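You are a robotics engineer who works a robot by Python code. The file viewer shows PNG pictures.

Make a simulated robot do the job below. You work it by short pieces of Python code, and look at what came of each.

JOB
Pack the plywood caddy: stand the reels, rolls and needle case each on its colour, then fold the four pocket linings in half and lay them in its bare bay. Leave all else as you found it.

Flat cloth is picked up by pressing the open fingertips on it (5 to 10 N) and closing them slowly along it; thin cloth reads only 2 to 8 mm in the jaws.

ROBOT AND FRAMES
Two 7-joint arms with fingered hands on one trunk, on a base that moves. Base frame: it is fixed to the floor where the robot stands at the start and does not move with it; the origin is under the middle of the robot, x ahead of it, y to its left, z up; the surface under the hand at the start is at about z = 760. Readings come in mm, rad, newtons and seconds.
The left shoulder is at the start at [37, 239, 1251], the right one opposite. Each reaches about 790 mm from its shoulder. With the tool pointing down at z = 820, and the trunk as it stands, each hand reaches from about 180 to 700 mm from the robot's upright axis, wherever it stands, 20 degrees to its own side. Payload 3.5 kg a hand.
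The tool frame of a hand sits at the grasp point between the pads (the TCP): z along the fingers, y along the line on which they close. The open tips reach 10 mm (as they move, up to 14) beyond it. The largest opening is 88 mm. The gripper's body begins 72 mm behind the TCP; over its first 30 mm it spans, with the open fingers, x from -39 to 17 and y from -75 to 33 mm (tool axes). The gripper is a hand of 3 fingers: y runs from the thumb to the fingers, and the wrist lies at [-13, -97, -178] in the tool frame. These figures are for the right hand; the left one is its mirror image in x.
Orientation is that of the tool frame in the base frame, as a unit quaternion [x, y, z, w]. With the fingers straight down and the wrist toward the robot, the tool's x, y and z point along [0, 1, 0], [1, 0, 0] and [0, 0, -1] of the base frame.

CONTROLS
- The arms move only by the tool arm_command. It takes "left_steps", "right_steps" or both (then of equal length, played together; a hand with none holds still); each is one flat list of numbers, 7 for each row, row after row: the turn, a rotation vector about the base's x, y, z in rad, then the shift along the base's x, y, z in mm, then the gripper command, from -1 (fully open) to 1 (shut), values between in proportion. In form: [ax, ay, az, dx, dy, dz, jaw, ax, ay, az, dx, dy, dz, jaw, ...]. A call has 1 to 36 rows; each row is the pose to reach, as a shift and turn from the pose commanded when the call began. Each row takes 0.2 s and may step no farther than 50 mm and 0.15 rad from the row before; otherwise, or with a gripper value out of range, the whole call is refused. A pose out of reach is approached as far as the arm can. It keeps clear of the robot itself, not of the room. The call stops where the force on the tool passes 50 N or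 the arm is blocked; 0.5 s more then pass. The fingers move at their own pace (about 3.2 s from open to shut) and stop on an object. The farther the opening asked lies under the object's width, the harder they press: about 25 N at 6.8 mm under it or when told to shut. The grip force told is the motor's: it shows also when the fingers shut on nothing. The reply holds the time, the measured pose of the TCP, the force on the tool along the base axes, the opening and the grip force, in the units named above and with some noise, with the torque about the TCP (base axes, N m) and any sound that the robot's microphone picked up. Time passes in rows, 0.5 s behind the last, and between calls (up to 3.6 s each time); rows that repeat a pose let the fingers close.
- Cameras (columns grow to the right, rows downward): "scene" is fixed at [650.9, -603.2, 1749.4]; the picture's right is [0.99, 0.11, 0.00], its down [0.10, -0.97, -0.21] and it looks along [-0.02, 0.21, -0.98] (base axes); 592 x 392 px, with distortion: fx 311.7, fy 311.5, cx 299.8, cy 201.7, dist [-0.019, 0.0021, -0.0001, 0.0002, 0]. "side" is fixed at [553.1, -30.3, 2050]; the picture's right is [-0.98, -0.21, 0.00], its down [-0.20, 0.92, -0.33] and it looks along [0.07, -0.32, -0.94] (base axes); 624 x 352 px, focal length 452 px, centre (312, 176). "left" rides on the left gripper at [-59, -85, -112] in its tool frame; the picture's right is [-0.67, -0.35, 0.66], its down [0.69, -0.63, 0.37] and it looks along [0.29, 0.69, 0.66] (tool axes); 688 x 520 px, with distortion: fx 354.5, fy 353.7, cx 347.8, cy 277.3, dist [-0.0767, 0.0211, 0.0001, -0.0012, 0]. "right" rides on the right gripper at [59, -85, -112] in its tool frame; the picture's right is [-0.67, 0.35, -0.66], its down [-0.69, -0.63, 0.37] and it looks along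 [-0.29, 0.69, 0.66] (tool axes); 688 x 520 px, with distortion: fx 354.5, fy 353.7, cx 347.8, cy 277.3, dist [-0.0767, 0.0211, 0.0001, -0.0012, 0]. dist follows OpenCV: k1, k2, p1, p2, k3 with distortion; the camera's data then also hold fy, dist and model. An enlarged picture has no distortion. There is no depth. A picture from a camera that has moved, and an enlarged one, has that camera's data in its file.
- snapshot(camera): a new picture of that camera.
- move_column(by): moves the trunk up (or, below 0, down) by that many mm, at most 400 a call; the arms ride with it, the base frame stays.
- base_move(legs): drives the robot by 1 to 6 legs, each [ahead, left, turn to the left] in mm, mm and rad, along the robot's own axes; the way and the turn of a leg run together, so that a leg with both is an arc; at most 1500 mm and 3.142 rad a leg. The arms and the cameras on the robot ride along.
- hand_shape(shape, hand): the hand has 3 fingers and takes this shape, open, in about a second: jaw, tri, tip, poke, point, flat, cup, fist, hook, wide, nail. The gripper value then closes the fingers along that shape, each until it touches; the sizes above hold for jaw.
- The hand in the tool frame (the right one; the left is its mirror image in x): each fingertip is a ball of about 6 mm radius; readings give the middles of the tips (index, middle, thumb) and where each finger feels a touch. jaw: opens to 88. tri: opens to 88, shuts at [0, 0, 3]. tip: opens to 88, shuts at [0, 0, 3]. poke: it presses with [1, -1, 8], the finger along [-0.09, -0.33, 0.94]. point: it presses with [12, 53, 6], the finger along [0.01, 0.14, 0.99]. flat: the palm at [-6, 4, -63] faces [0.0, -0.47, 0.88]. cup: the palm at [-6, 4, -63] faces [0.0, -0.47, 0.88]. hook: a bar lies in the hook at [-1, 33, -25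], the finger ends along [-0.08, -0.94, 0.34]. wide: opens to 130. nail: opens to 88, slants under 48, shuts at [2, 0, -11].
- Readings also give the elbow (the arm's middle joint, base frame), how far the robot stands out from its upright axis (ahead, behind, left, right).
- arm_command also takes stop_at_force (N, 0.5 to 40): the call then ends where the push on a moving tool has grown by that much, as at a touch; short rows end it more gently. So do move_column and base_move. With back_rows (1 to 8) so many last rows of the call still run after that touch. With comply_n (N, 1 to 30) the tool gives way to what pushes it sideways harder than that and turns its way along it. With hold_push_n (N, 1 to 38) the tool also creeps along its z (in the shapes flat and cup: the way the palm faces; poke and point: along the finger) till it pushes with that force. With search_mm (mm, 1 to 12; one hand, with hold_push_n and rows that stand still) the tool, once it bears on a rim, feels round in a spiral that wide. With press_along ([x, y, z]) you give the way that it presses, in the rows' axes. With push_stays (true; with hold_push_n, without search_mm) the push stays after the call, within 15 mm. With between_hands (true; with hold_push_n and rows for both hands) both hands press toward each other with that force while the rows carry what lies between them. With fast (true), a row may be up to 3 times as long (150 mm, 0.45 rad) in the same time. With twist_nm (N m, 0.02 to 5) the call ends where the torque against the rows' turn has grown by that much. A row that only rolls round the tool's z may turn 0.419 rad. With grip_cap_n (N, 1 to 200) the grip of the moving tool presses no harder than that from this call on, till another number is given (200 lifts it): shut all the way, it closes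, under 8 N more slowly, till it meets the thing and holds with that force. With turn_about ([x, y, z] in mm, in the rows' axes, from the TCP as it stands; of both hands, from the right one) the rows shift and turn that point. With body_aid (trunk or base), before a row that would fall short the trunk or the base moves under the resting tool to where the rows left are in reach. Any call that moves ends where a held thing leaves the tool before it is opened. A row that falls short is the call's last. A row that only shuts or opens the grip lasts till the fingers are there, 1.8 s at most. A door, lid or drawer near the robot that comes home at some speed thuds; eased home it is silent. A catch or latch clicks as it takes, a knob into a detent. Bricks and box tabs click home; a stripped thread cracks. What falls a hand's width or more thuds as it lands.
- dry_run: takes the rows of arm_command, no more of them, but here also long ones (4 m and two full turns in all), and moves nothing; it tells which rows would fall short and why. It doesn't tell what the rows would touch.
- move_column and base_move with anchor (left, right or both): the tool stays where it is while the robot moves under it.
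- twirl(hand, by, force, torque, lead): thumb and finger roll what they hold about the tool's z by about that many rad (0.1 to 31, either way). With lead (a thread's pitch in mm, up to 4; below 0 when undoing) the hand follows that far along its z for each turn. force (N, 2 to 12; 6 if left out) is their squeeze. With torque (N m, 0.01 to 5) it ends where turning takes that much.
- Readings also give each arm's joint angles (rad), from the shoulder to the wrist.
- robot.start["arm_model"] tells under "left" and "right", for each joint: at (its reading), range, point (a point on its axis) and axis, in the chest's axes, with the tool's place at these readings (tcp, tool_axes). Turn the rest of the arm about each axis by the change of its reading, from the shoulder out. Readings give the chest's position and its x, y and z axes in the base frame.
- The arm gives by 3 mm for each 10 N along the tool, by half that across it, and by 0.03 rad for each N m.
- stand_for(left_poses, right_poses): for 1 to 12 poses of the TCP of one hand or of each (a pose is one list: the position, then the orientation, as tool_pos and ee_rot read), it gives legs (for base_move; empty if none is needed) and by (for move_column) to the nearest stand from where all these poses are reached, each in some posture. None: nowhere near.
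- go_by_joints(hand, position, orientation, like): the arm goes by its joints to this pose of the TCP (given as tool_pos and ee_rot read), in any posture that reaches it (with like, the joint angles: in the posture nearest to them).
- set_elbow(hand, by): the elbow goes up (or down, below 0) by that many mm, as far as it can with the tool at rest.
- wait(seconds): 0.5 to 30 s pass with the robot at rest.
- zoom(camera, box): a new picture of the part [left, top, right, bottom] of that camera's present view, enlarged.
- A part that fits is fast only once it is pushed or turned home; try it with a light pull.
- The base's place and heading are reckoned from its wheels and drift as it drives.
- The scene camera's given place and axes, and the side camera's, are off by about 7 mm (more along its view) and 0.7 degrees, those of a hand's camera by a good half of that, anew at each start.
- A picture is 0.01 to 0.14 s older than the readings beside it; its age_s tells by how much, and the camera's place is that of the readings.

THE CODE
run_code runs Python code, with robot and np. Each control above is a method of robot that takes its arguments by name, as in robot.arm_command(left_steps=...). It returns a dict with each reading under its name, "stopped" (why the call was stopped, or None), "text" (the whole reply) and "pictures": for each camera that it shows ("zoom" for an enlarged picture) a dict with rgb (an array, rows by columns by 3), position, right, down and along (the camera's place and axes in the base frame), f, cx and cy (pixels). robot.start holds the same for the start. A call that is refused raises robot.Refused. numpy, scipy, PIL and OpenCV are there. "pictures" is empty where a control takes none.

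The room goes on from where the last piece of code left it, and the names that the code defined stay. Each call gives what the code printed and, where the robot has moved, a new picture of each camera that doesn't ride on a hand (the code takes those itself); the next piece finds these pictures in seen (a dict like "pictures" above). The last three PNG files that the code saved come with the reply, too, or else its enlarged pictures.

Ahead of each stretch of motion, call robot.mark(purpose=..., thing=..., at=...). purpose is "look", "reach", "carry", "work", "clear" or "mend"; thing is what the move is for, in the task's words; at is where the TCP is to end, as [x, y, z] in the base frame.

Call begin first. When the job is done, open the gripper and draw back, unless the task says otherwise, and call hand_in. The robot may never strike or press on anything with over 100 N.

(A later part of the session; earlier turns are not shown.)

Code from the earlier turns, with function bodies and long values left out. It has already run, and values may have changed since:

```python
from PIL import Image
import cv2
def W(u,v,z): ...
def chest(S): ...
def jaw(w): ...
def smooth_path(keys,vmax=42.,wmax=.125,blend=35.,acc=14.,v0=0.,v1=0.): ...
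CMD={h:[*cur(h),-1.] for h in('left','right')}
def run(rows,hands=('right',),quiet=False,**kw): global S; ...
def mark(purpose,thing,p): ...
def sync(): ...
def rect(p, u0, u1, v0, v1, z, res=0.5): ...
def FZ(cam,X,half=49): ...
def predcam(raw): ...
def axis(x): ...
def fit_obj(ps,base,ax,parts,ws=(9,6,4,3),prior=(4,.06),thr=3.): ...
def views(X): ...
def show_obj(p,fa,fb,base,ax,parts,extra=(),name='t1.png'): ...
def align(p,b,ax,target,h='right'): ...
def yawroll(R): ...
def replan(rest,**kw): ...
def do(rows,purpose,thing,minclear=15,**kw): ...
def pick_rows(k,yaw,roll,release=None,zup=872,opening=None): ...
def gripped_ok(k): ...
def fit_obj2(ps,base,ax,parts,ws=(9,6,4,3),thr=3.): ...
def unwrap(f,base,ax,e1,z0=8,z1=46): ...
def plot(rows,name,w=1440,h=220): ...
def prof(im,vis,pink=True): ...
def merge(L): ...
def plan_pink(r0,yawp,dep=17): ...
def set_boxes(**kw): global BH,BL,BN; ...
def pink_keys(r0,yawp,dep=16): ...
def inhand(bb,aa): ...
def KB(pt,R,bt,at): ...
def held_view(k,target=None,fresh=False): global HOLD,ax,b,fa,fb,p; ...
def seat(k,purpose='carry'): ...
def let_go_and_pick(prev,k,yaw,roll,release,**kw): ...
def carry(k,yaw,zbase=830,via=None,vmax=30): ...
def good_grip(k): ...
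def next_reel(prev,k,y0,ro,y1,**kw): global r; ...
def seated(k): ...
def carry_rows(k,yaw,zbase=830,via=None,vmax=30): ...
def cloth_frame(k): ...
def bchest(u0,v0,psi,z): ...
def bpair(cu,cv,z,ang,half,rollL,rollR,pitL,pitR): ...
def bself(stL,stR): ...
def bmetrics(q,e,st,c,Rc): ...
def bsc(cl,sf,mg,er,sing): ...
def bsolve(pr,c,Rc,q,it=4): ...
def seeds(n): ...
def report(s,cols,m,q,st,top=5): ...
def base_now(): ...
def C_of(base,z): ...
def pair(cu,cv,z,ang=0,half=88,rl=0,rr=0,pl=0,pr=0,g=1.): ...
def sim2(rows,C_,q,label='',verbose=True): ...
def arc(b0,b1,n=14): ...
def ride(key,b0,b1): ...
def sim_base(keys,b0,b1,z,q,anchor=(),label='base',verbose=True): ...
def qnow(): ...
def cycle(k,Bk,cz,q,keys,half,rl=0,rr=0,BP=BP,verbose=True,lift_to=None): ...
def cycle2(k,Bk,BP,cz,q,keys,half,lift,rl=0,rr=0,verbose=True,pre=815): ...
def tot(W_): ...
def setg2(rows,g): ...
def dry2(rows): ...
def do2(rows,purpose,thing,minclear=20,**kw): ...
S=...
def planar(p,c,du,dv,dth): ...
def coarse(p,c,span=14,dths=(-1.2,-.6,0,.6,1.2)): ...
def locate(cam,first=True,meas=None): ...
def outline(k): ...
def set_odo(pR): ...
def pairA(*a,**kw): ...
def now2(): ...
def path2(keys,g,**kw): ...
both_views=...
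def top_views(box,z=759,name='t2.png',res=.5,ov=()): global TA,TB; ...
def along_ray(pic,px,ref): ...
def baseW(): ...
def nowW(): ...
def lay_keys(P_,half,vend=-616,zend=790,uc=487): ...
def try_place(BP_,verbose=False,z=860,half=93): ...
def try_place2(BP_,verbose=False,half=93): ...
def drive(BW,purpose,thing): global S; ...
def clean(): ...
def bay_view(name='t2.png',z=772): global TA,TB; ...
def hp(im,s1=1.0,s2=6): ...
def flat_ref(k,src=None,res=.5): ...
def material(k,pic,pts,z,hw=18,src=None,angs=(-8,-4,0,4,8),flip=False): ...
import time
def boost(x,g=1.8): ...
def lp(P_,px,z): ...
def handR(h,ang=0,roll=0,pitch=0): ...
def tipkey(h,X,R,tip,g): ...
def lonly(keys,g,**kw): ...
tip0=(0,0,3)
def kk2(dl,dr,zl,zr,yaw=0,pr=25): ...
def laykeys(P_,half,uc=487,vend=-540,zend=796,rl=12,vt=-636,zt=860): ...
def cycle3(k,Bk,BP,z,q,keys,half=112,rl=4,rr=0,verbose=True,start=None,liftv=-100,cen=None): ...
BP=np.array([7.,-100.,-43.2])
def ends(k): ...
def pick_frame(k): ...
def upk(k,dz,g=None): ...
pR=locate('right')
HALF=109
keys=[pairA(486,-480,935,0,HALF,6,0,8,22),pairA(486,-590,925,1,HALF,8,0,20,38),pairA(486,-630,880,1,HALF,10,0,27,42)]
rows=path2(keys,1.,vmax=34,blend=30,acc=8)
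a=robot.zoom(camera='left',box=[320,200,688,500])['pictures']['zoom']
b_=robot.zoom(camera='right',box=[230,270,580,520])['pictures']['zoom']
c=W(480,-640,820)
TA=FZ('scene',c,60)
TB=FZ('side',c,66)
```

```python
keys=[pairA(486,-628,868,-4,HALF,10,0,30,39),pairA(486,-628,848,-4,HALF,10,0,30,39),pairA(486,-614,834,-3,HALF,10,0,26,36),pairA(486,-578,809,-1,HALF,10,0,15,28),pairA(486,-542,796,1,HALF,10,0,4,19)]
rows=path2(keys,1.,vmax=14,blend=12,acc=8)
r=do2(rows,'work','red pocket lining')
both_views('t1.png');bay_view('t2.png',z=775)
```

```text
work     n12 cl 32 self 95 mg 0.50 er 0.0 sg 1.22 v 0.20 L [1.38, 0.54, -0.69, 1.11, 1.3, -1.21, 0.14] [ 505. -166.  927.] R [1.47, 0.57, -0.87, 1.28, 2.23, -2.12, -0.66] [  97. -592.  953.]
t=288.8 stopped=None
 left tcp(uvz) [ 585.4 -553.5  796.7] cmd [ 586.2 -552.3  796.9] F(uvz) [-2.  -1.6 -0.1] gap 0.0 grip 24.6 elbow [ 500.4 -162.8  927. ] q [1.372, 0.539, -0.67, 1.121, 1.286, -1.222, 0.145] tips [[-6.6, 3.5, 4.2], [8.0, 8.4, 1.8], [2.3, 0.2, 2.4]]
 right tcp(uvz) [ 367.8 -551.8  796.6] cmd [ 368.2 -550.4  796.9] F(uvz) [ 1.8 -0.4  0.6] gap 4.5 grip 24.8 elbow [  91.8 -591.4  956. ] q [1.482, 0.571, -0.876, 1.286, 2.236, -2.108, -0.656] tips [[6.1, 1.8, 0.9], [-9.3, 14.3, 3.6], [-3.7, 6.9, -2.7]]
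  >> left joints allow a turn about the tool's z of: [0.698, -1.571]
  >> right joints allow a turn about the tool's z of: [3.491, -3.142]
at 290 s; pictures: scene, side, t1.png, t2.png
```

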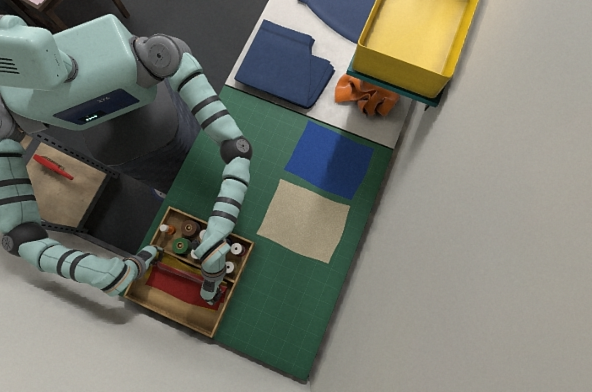

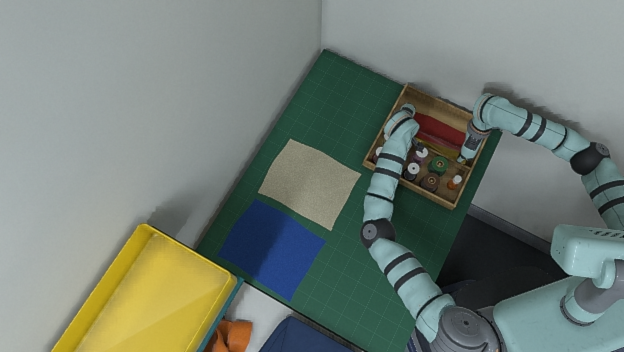

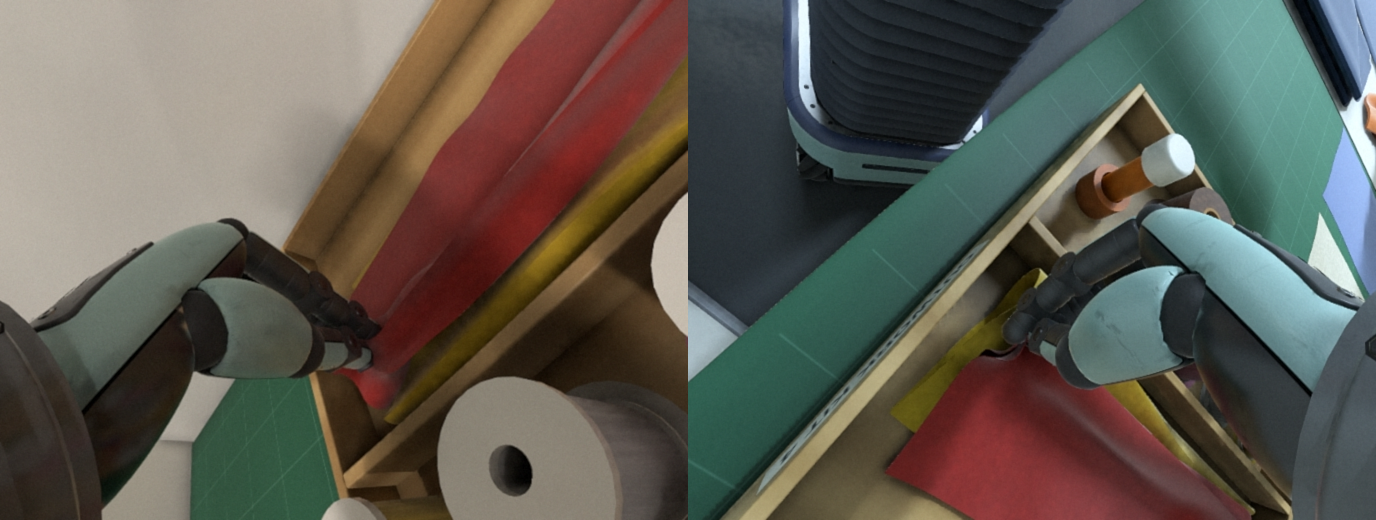

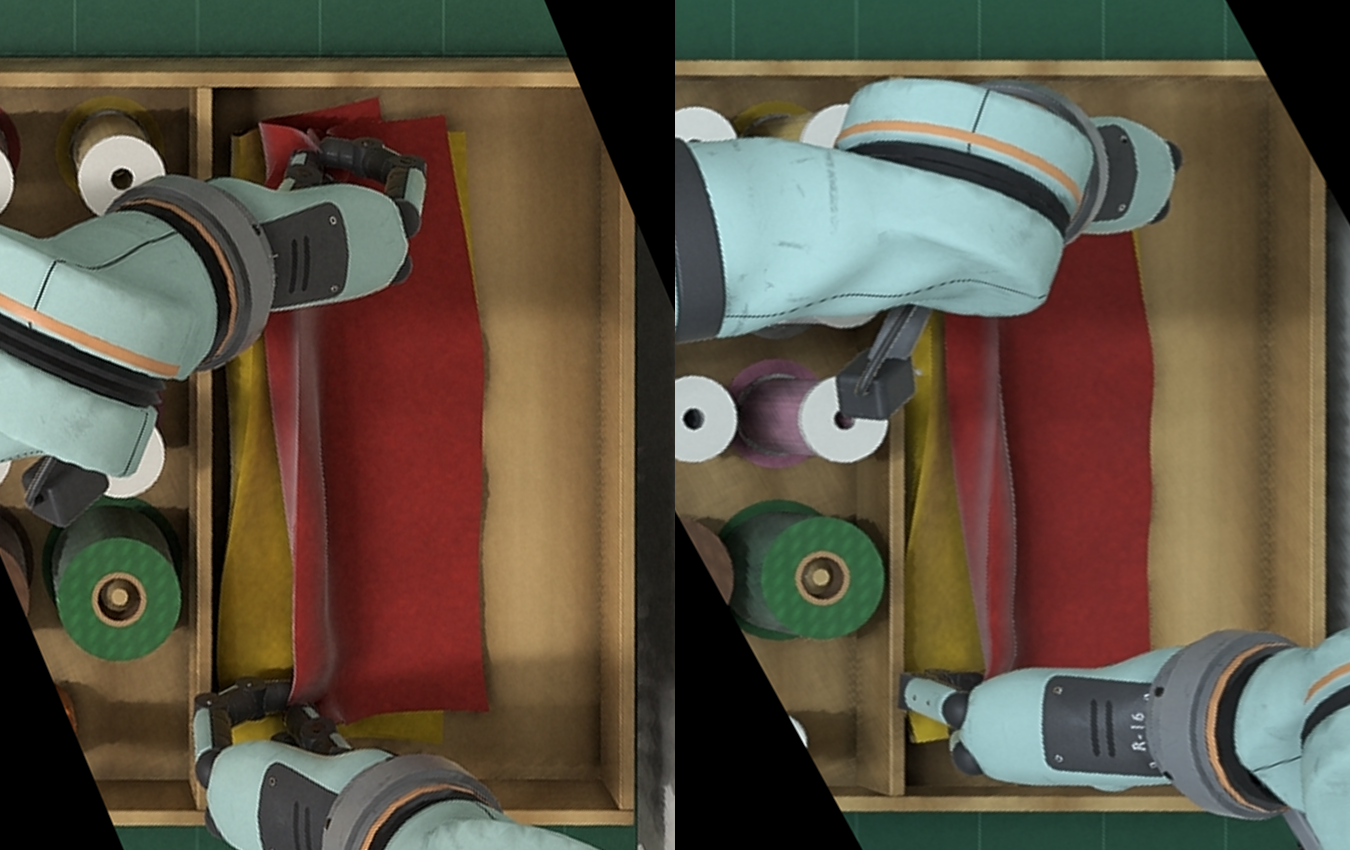

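```python
g=jaw(24)
k0=pairA(485,-536,796,4,106.5,10,0,4,19)
rows=path2([k0],1.,vmax=8)+setg2([k0],g)
r=do2(rows,'work','red pocket lining')
both_views('t1.png');bay_view('t2.png',z=775)
```

```text
work     n 3 cl 44 self 91 mg 0.61 er 0.0 sg 1.30 v 0.06 L [1.34, 0.57, -0.68, 1.2, 1.24, -1.25, 0.26] [ 508. -154.  920.] R [1.48, 0.56, -0.88, 1.26, 2.25, -2.13, -0.71] [ 100. -590.  955.]
t=296.3 stopped=None
 left tcp(uvz) [ 582.5 -541.3  796.9] cmd [ 582.8 -540.7  796.9] F(uvz) [-0.1 -2.2 -0.5] gap 24.5 grip 0.0 elbow [ 505.9 -149.7  921. ] q [1.337, 0.574, -0.675, 1.218, 1.25, -1.255, 0.26] tips [[-4.9, 18.2, 3.5], [10.4, 18.8, 3.1], [0.5, -17.5, 2.5]]
 right tcp(uvz) [ 369.7 -552.   797. ] cmd [ 370.  -550.   796.9] F(uvz) [-0.1 -2.4  1.7] gap 24.1 grip 0.0 elbow [  95.3 -589.3  958. ] q [1.491, 0.559, -0.878, 1.262, 2.257, -2.135, -0.698] tips [[5.4, 17.2, 3.3], [-8.6, 18.0, 2.7], [0.0, -18.7, 2.3]]
  >> left_touch: [-, -, [0.4, -25.3, -0.7]]
  >> right_touch: [-, [-9.4, 40.0, -12.2], -]
  >> left joints allow a turn about the tool's z of: [0.873, -1.571]
  >> right joints allow a turn about the tool's z of: [3.491, -3.142]
at 296 s; pictures: scene, side, t1.png, t2.png
```

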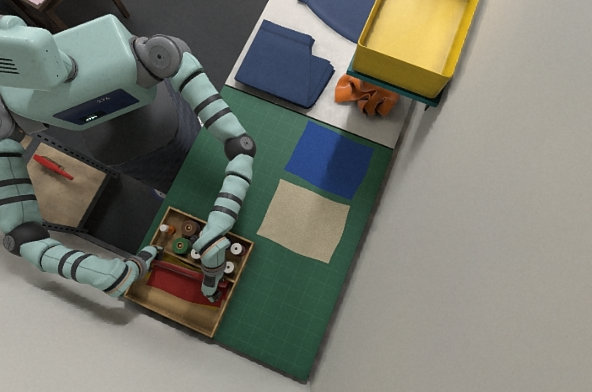

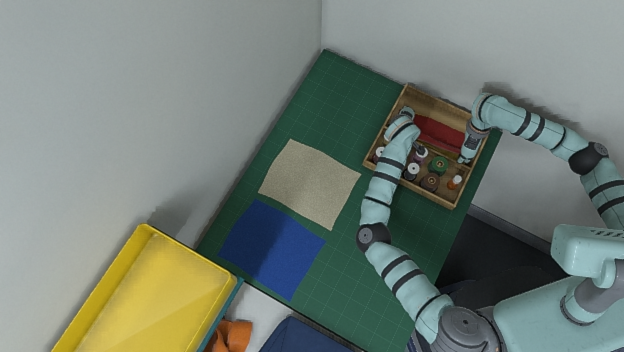

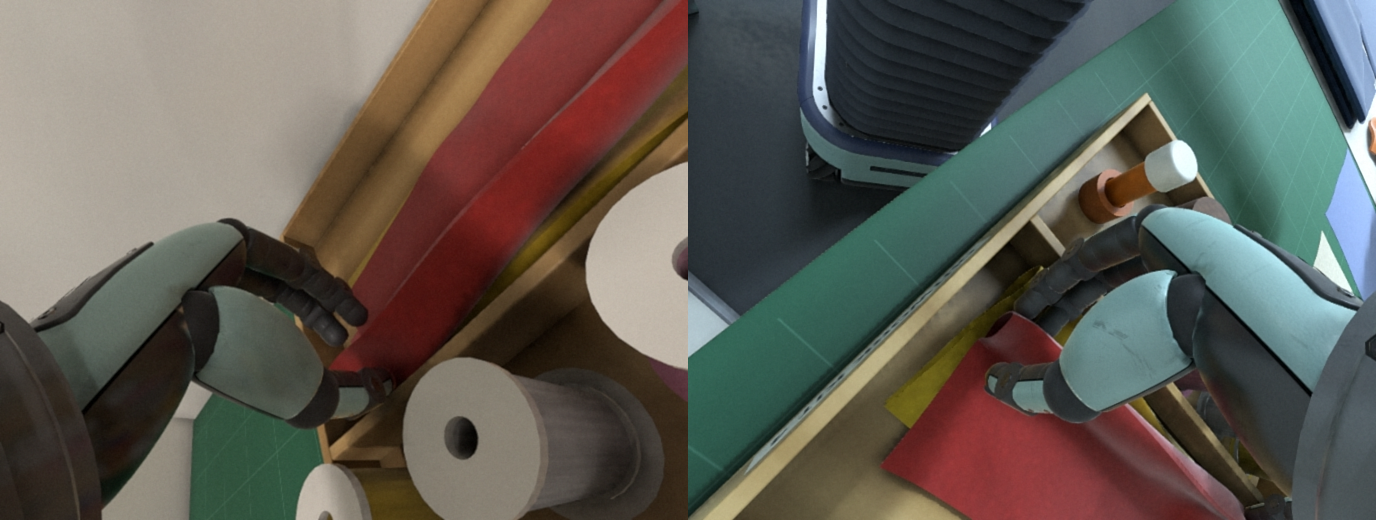

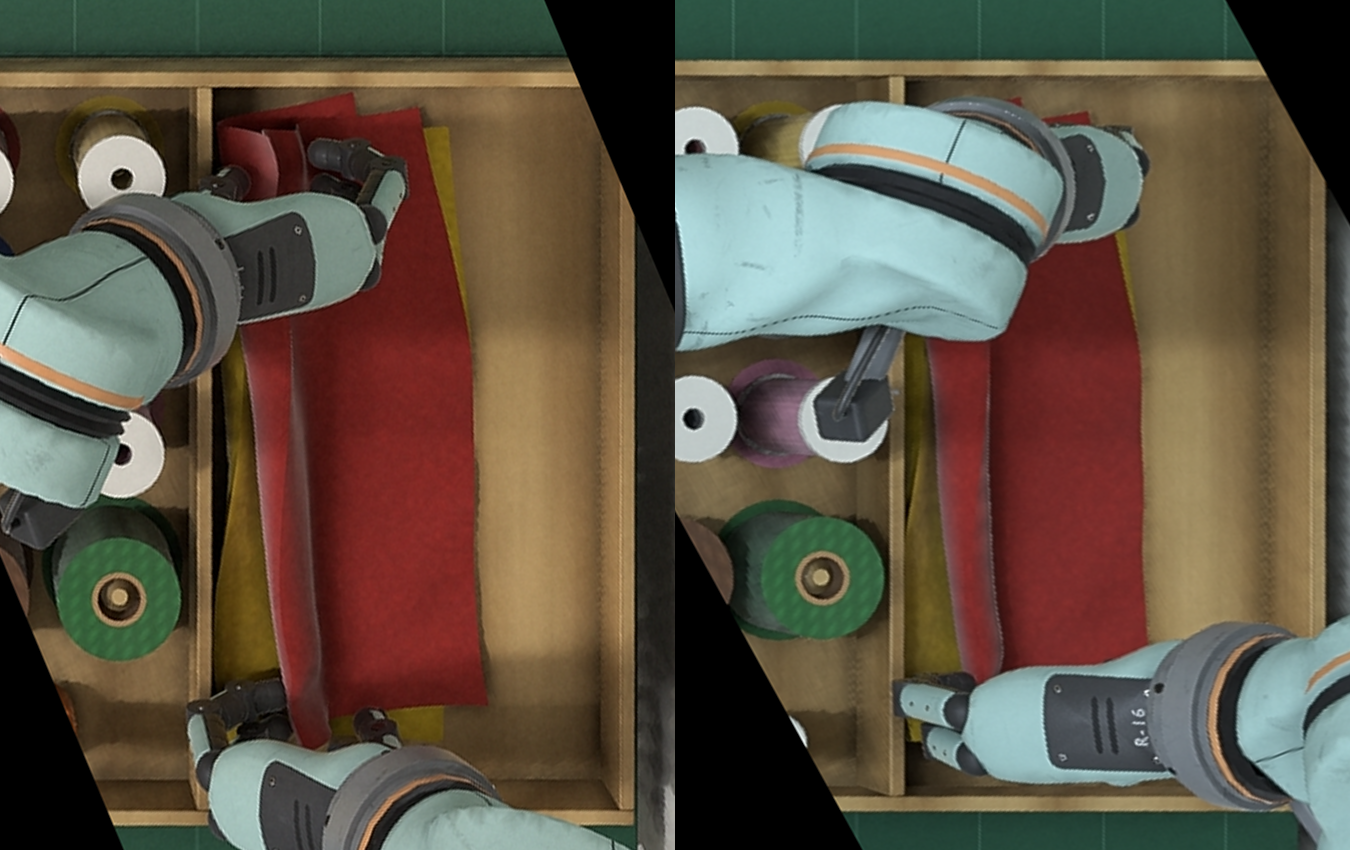

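```python
rows=path2([pairA(485,-539,815,4,106.5,10,0,4,19),pairA(485,-535,856,3,107,8,0,2,18)],g,vmax=24,blend=12)
r=do2(rows,'clear','red pocket lining')
both_views('t1.png');bay_view('t2.png',z=775)
```

```text
clear    n 4 cl 37 self 91 mg 0.44 er 0.0 sg 1.26 v 0.07 L [1.46, 0.58, -0.65, 1.17, 1.41, -1.42, 0.28] [ 514. -167.  955.] R [1.6, 0.61, -0.89, 1.28, 2.42, -2.2, -0.6] [ 103. -598.  994.]
t=297.7 stopped=None
 left tcp(uvz) [ 583.4 -541.6  857. ] cmd [ 583.4 -541.6  856.9] F(uvz) [ 1.2 -0.4 -0.6] gap 25.9 grip 0.0 elbow [ 511.1 -163.8  958. ] q [1.459, 0.59, -0.644, 1.176, 1.414, -1.428, 0.286] tips [[-4.9, 18.2, 3.5], [10.4, 18.8, 3.1], [0.0, -19.8, 2.0]]
 right tcp(uvz) [ 368.8 -548.   857. ] cmd [ 369.5 -547.2  856.9] F(uvz) [ 0.8  0.4 -1.5] gap 24.5 grip 0.1 elbow [  97.9 -597.9  997. ] q [1.609, 0.613, -0.901, 1.285, 2.428, -2.19, -0.599] tips [[5.4, 17.2, 3.3], [-8.6, 18.0, 2.7], [0.0, -18.7, 2.3]]
  >> left joints allow a turn about the tool's z of: [0.698, -1.571]
  >> right joints allow a turn about the tool's z of: [2.618, -0.698]
at 298 s; pictures: scene, side, t1.png, t2.png
```

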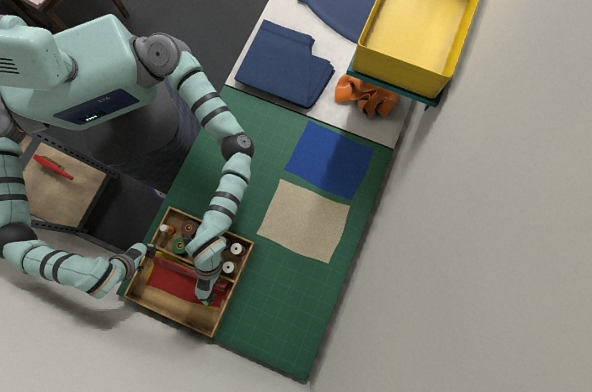

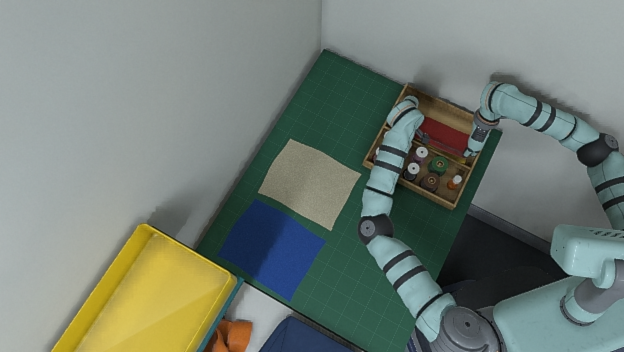

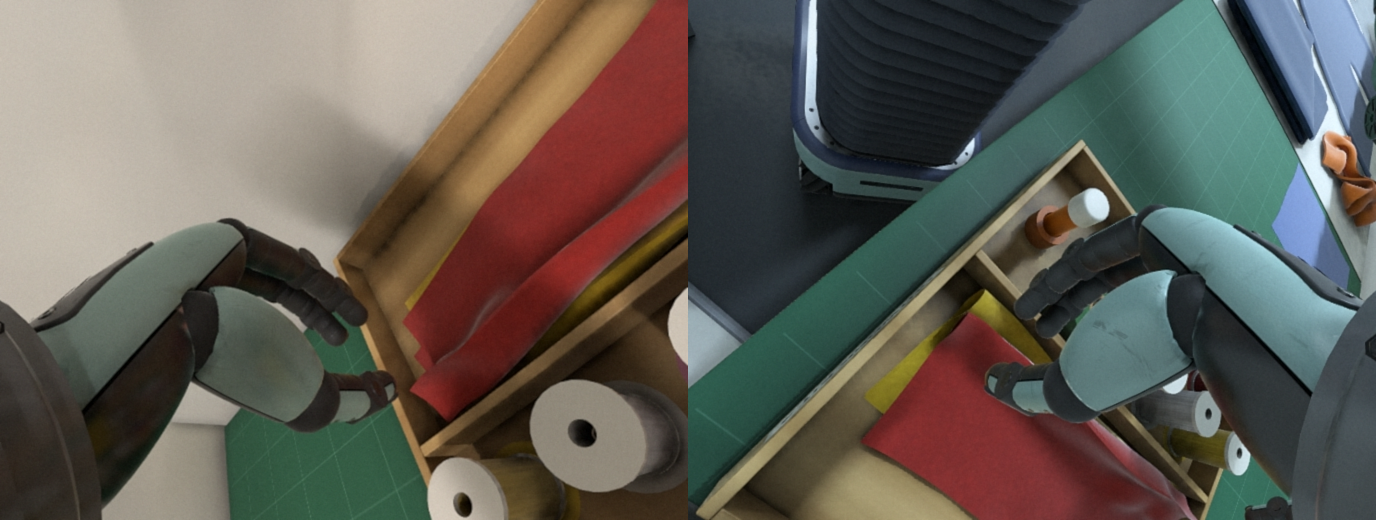

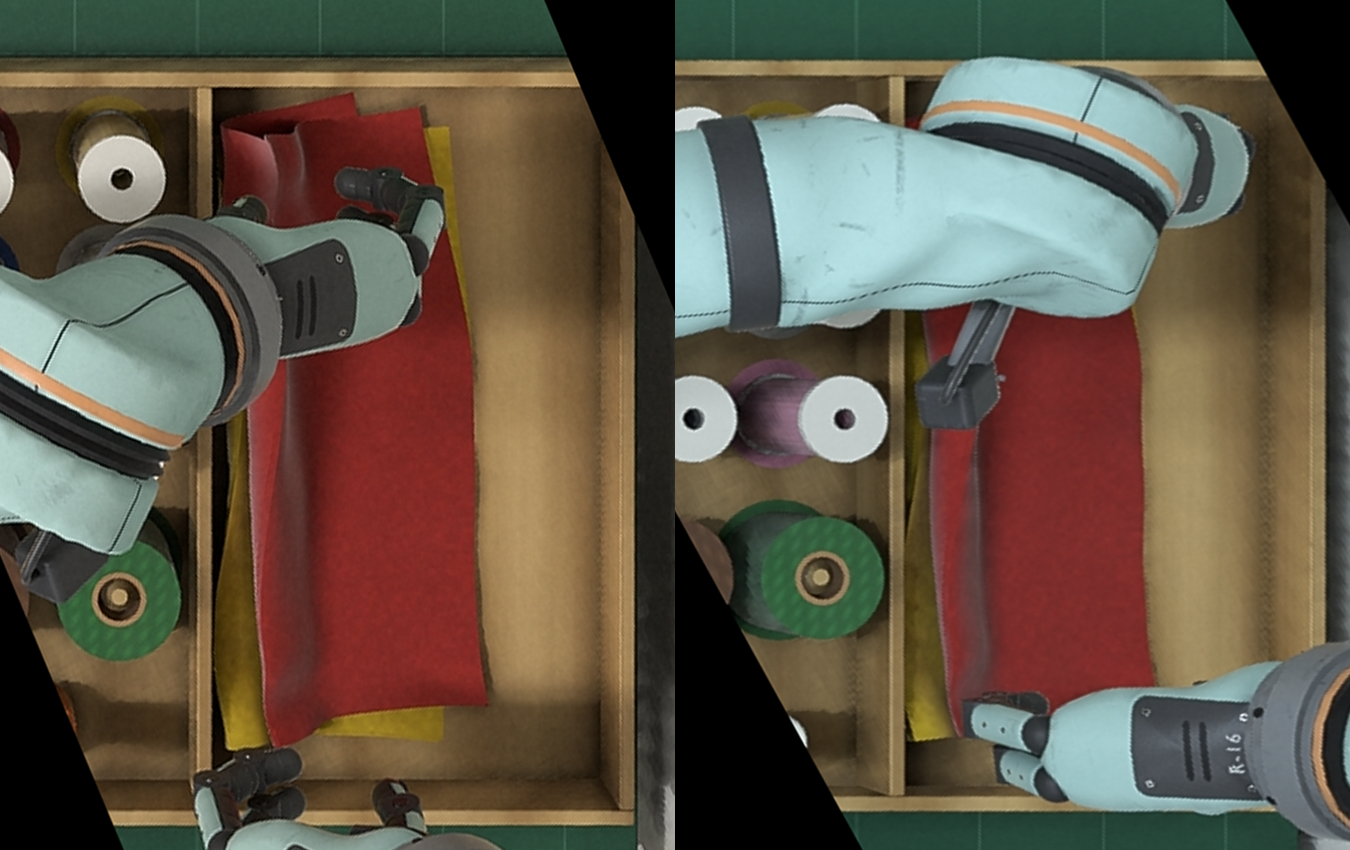

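```python
a=robot.zoom(camera='left',box=[380,230,620,440])['pictures']['zoom'];b_=robot.zoom(camera='right',box=[160,280,560,520])['pictures']['zoom']
Image.fromarray(boost(a['rgb'],1.8)).resize((1200,900),Image.LANCZOS).save('t1.png');Image.fromarray(boost(b_['rgb'],1.5)).resize((1200,900),Image.LANCZOS).save('t2.png')
c=W(600,-550,780);TA=FZ('scene',c,26);Image.fromarray(boost(rect(TA,550,640,-610,-495,772,.12)[0],1.7)).save('t3.png')
ZL,ZR=predcam(a),predcam(b_)
```

```text
at 298 s; pictures: t1.png, t2.png, t3.png
```

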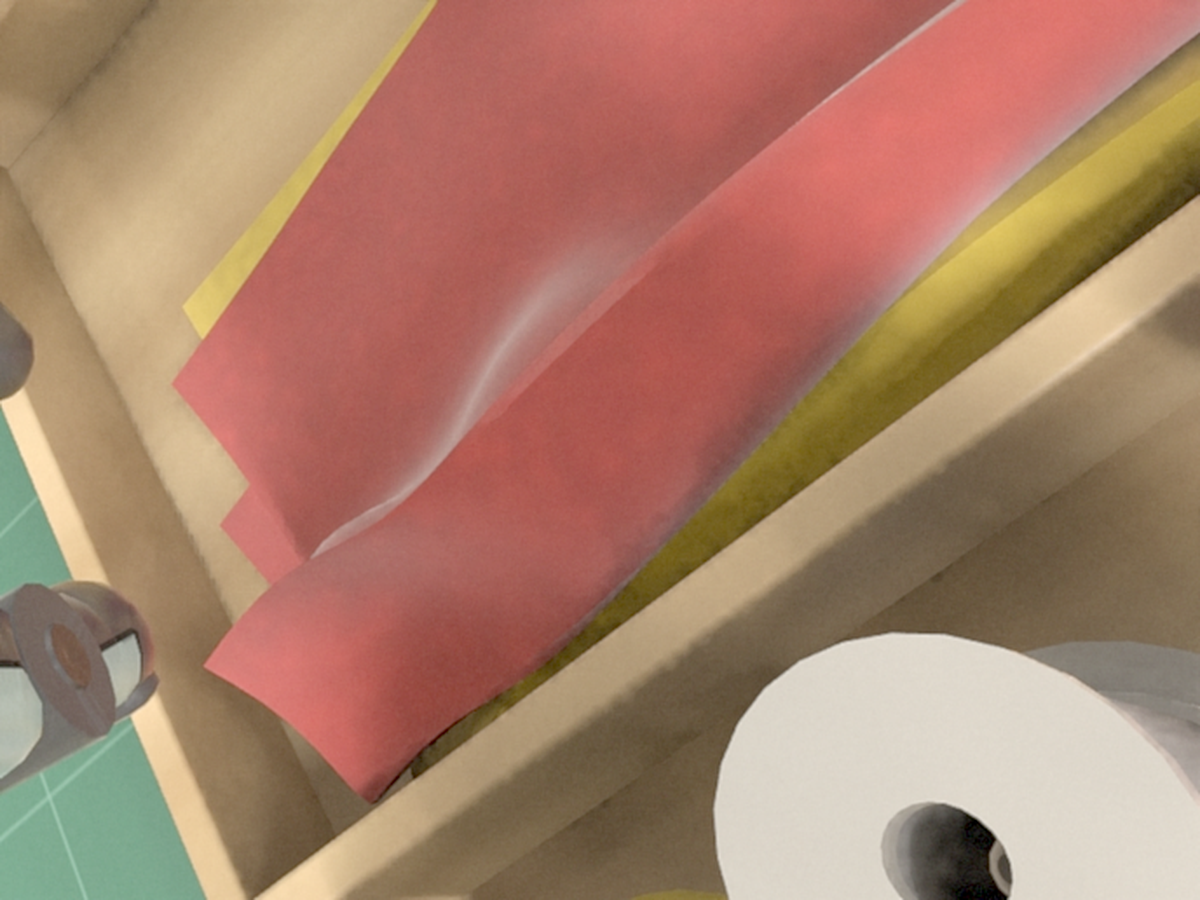

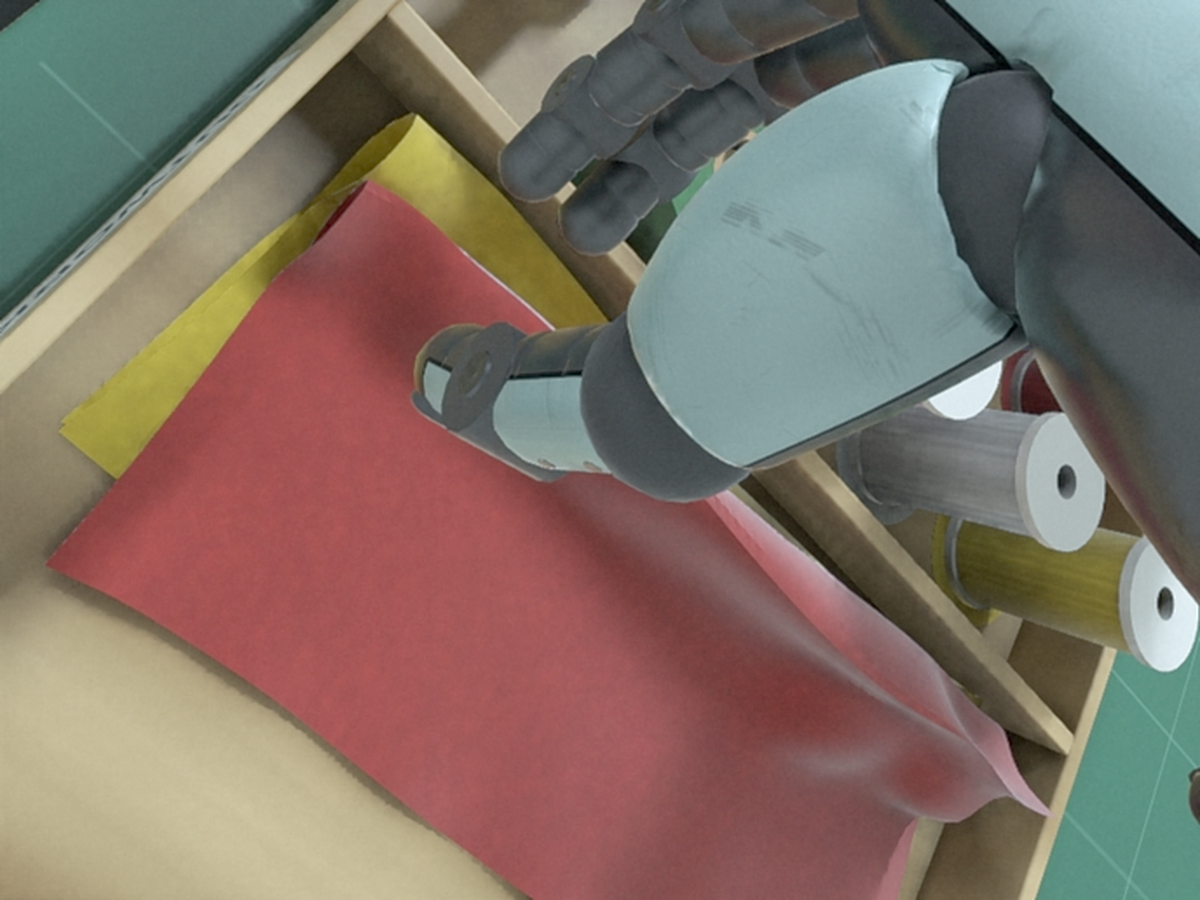

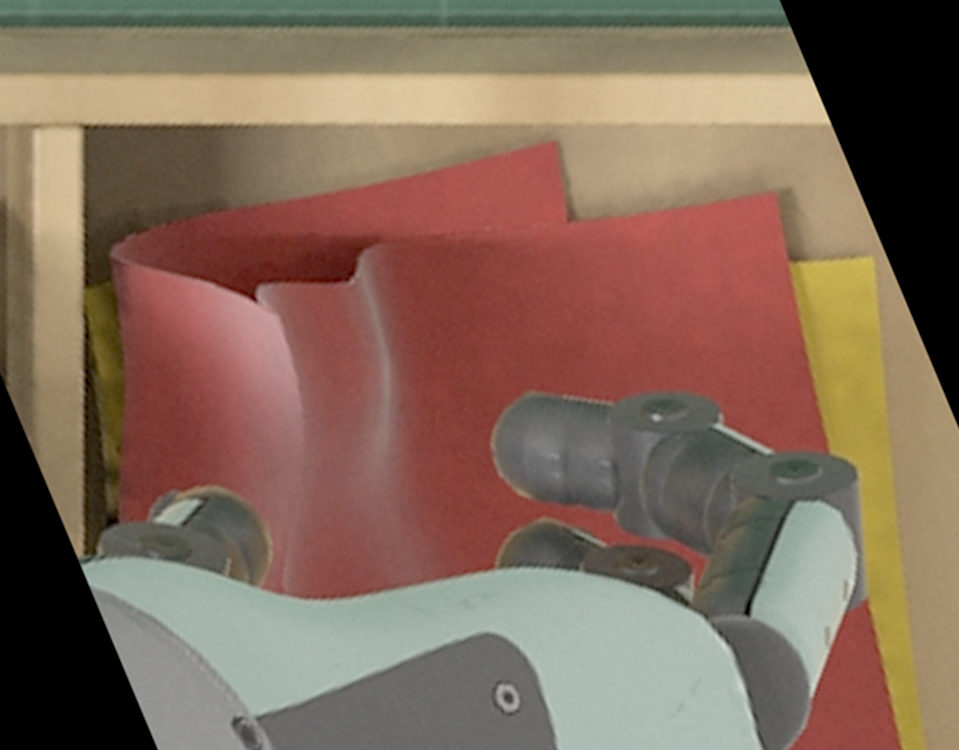

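```python
gL=jaw(14);RL=handR('left',0,10,1)
kA=tipkey('left',(588,-571,780),RL,tip0,gL)
rows=lonly([tipkey('left',(588,-566,820),RL,tip0,gL),kA],gL,vmax=22,blend=14)
kB=tipkey('left',(586,-597,780),handR('left',-4,10,2),tip0,gL)
rows2=[[kA]]*4+smooth_path([[kA],[kB]],vmax=7)
q,w=sim2(rows+[[r_[0],now2()[1]] for r_ in rows2],chest(S),qnow(),'mend')
mark('mend','red pocket lining',kA[0]);r=run([[r_[0]] for r_ in rows],('left',))
mark('work','red pocket lining',kB[0]);r=run(setg2(rows2,gL),('left',),hold_push_n=4,press_along=[0,0,-1])
both_views('t1.png');bay_view('t2.png',z=775)
```

```text
mend     n14 cl 36 self 69 mg 0.27 er 0.0 sg 1.26 v 0.10 L [1.57, 0.29, -0.66, 0.57, 1.36, -1.1, -0.23] [ 454. -240.  961.] R [1.61, 0.61, -0.9, 1.28, 2.42, -2.19, -0.6] [ 103. -599.  995.]
t=299.4 stopped=None
 left tcp(uvz) [ 578.5 -583.8  782.8] cmd [ 577.9 -583.   783.9] F(uvz) [ 0.6  0.4 -0.4] gap 13.3 grip 0.1 elbow [ 474.6 -206.   942. ] q [1.473, 0.405, -0.689, 0.857, 1.288, -1.196, 0.031] tips [[-5.0, 13.2, 2.6], [8.7, 12.4, 2.3], [0.4, -14.2, 2.6]]
  >> left joints allow a turn about the tool's z of: [0.349, -1.396]
t=301.9 stopped=None
 left tcp(uvz) [ 575.9 -609.9  779.8] cmd [ 575.9 -609.9  779.8] F(uvz) [1.2 2.  4.7] gap 13.3 grip 0.1 elbow [ 448.2 -239.9  963. ] q [1.574, 0.286, -0.649, 0.552, 1.353, -1.096, -0.248] tips [[-5.0, 13.2, 2.6], [8.7, 12.4, 2.3], [0.4, -14.2, 2.6]]
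  >> left joints allow a turn about the tool's z of: [0.0, -1.396]
at 302 s; pictures: scene, side, t1.png, t2.png
```

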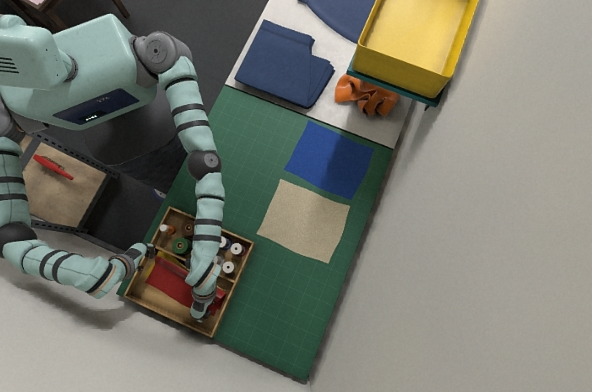

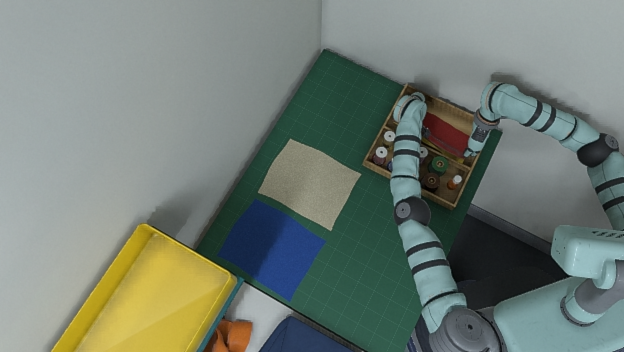

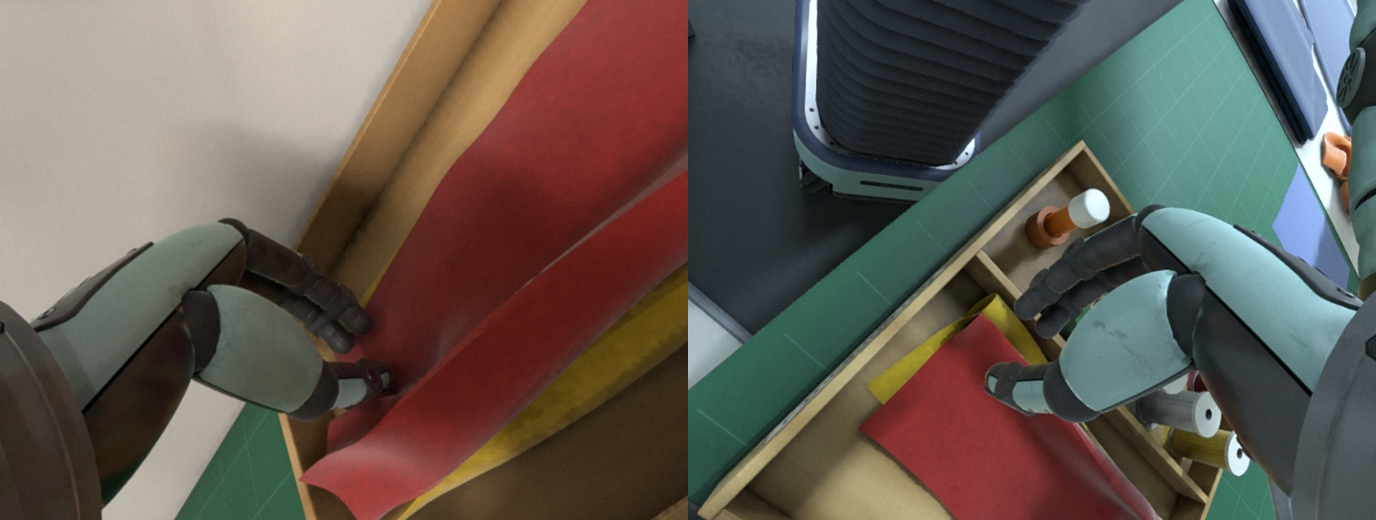

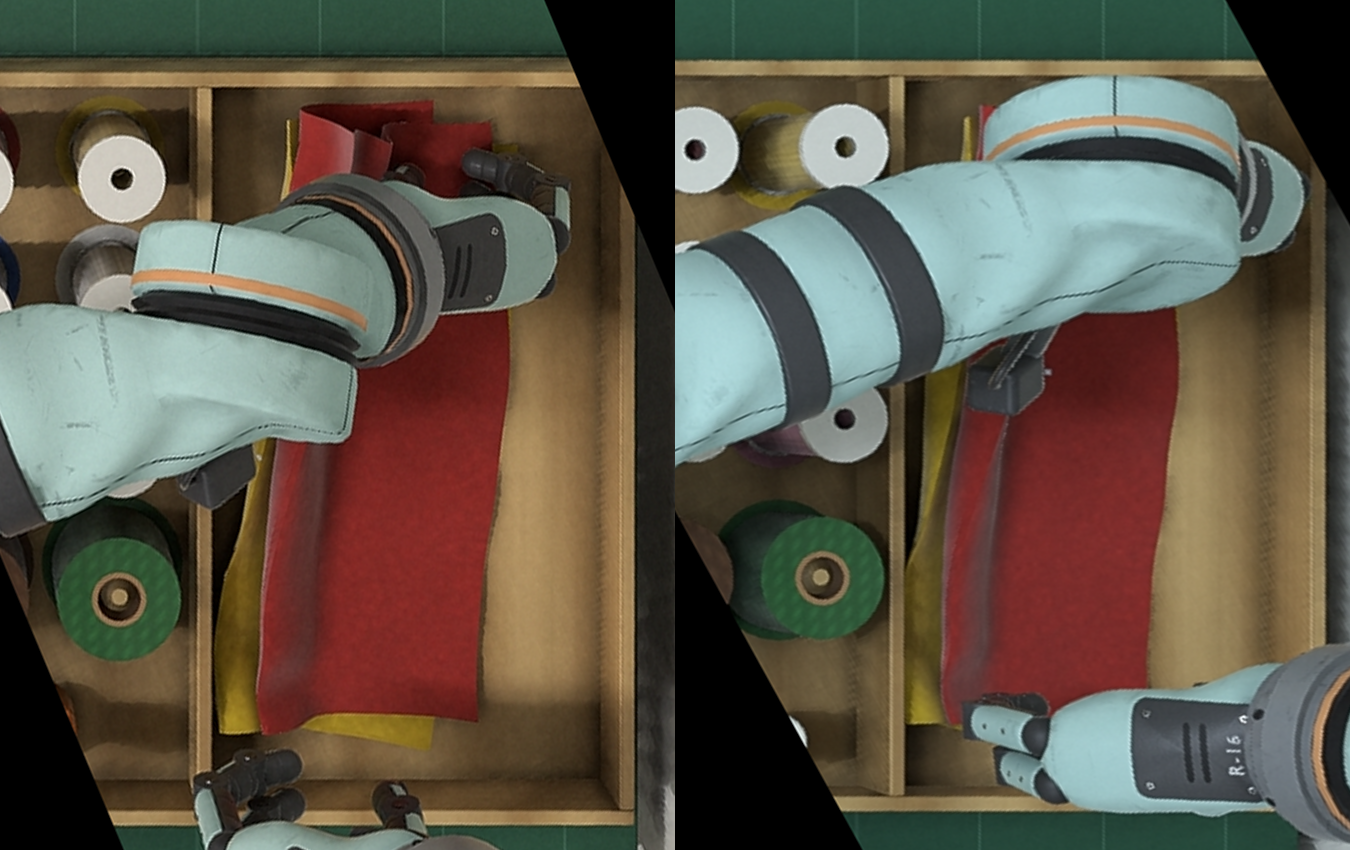

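```python
sync()
kk=[tipkey('left',(590,-596,790),handR('left',-3,10,2),tip0,gL),tipkey('left',(594,-570,791),RL,tip0,gL),tipkey('left',(595,-543,789),RL,tip0,gL)]
rows=setg2(smooth_path([[tuple(CMD['left'])]]+[[k] for k in kk],vmax=10,blend=6),gL)
mark('work','red pocket lining',kk[-1][0]);r=run(rows,('left',))
both_views('t1.png');bay_view('t2.png',z=775)
```

```text
t=304.5 stopped=None
 left tcp(uvz) [ 584.8 -554.9  791.4] cmd [ 585.7 -555.2  792.9] F(uvz) [-0.4 -1.3 -0.7] gap 12.9 grip 0.1 elbow [ 494.6 -175.   931. ] q [1.398, 0.503, -0.661, 1.047, 1.312, -1.274, 0.105] tips [[-5.0, 13.2, 2.6], [8.7, 12.4, 2.3], [0.4, -14.2, 2.6]]
  >> left joints allow a turn about the tool's z of: [0.524, -1.745]
at 305 s; pictures: scene, side, t1.png, t2.png
```

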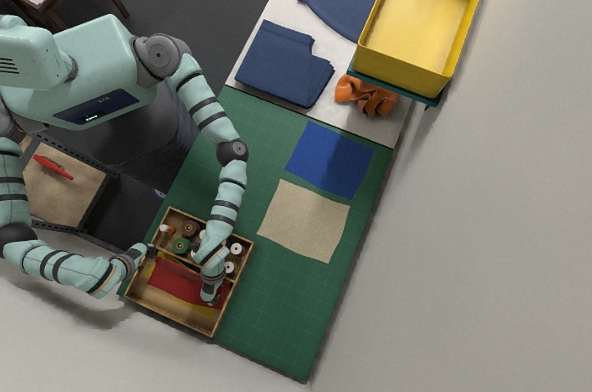

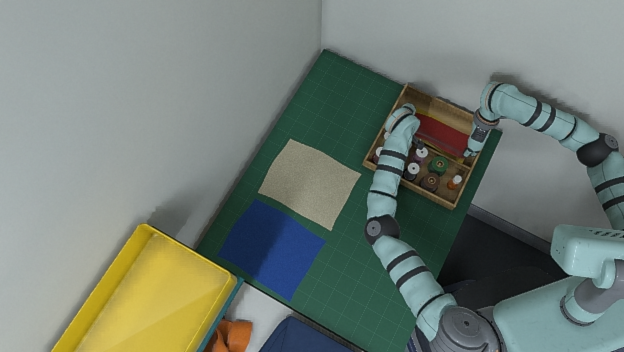

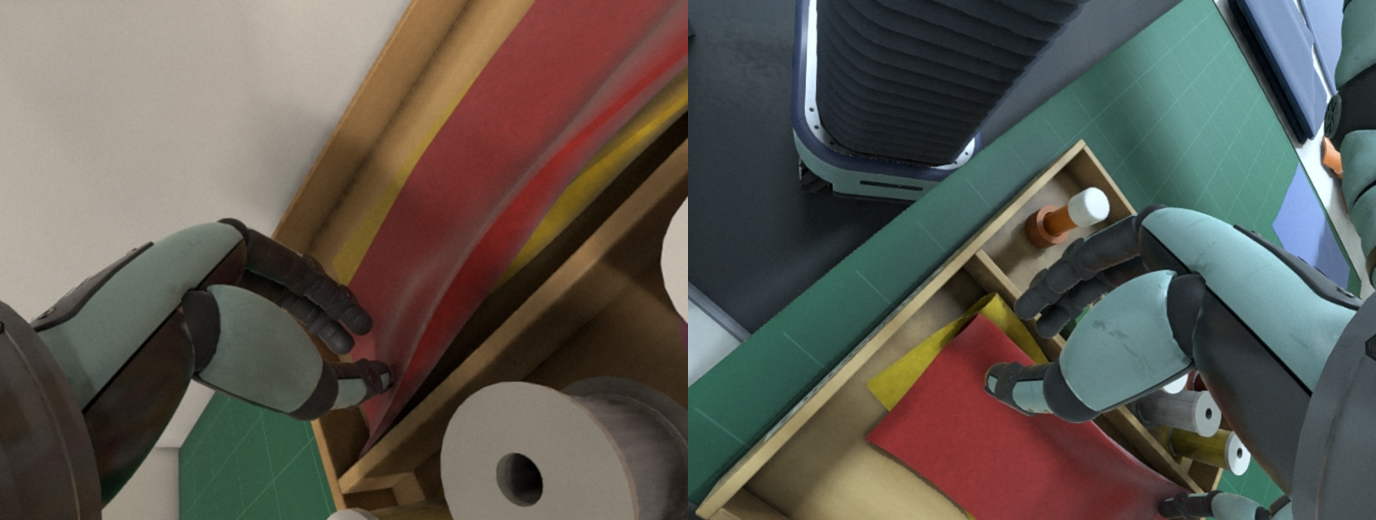

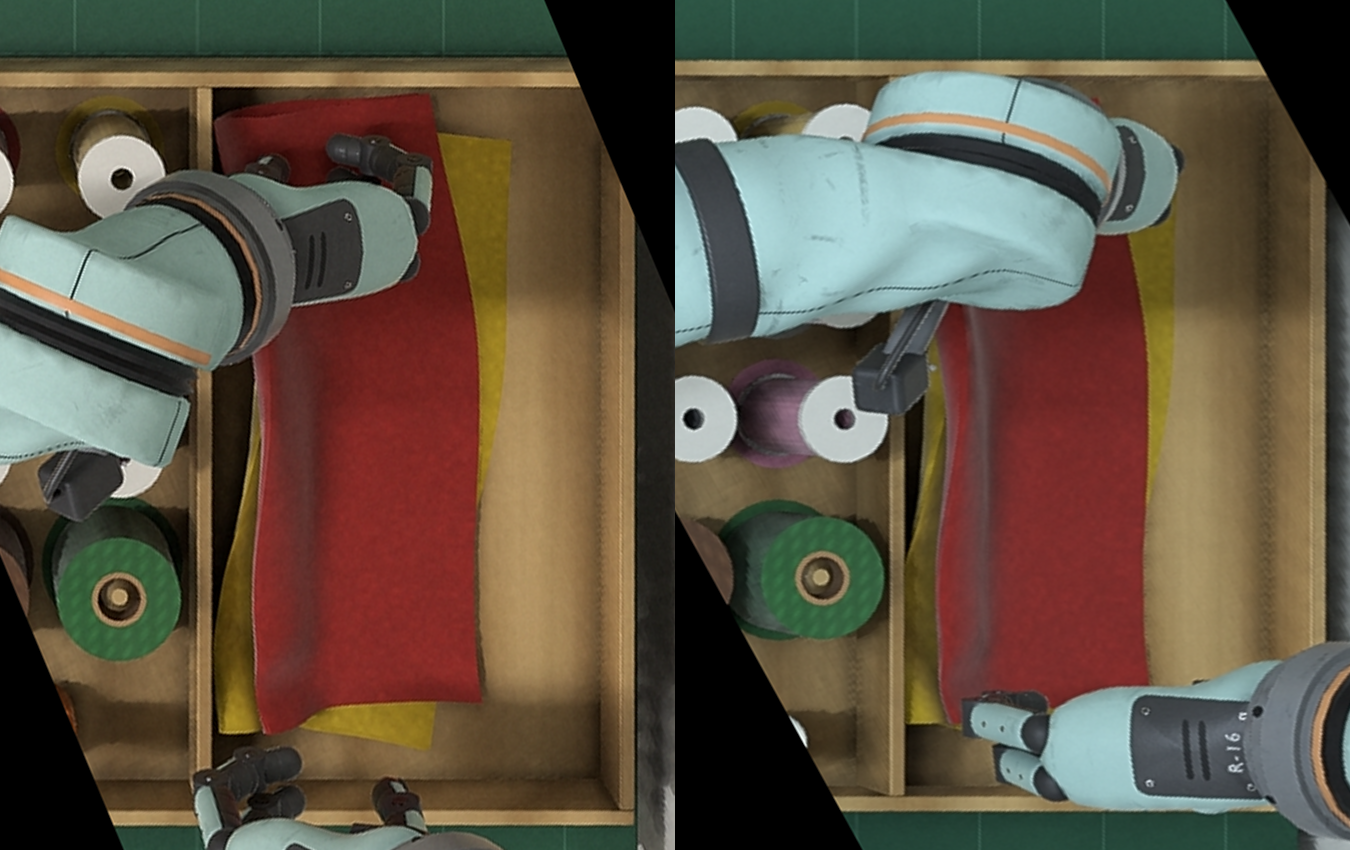

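```python
t0=time.time();_=cycle3('beige',np.array((38,-160,-23.)),BP,1031,qnow(),nowW(),half=109,rl=25,rr=10,start=baseW(),liftv=-20);print(time.time()-t0)
```

```text
retreat  n 8 cl 38 self 77 mg 0.42 er 0.0 sg 1.03 v 0.17 L [1.3, 0.84, -0.53, 1.54, 1.67, -1.62, 0.39] [540. -72. 947.] R [1.63, 0.54, -0.91, 1.48, 2.44, -2.04, -0.35] [ 129. -585.  995.]
base     n14 cl 47 self 102 mg 0.42 er 0.0 sg 1.03 v 0.00 L [1.3, 0.84, -0.53, 1.54, 1.67, -1.62, 0.39] [531.  53. 947.] R [1.63, 0.54, -0.91, 1.48, 2.44, -2.04, -0.35] [ 321. -571.  995.]
         max u of base centre 38 hands [ 696. -268.  880.] [ 499. -340.  880.]
to pick  n 9 cl 47 self 90 mg 0.32 er 0.0 sg 1.04 v 0.29 L [1.38, 0.58, -0.39, 0.62, 1.53, -1.18, -1.02] [529. -24. 937.] R [1.58, 0.04, -0.75, 0.69, 1.86, -1.48, -0.85] [ 349. -436.  944.]
lift     n 7 cl 54 self 86 mg 0.17 er 0.0 sg 1.23 v 0.09 L [1.71, 0.62, -0.38, 0.47, 1.61, -1.43, -0.86] [ 540.  -52. 1037.] R [1.94, 0.08, -0.71, 0.57, 2.06, -1.83, -0.61] [ 364. -420. 1056.]
base     n14 cl 84 self 86 mg 0.17 er 0.0 sg 1.25 v 0.00 L [1.71, 0.62, -0.38, 0.47, 1.61, -1.43, -0.86] [ 516. -172. 1037.] R [1.94, 0.08, -0.71, 0.57, 2.06, -1.83, -0.61] [ 224. -457. 1056.]
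         max u of base centre 35 hands [ 749. -479.  935.] [ 544. -405.  935.]
carry    n12 cl 37 self 86 mg 0.29 er 0.0 sg 1.14 v 0.25 L [1.43, 0.35, -0.5, 0.89, 1.09, -0.76, -0.14] [ 471. -199.  926.] R [1.55, 0.57, -0.77, 1.25, 2.03, -2.43, -0.57] [ 114. -593.  977.]
lay      n 7 cl 40 self 91 mg 0.44 er 0.0 sg 1.30 v 0.13 L [1.33, 0.49, -0.57, 1.13, 1.19, -1.28, 0.13] [ 494. -158.  910.] R [1.4, 0.48, -0.7, 1.27, 2.2, -2.3, -0.57] [ 112. -577.  928.]
0.8902616500854492
at 305 s; pictures: none, as the robot has not moved
```

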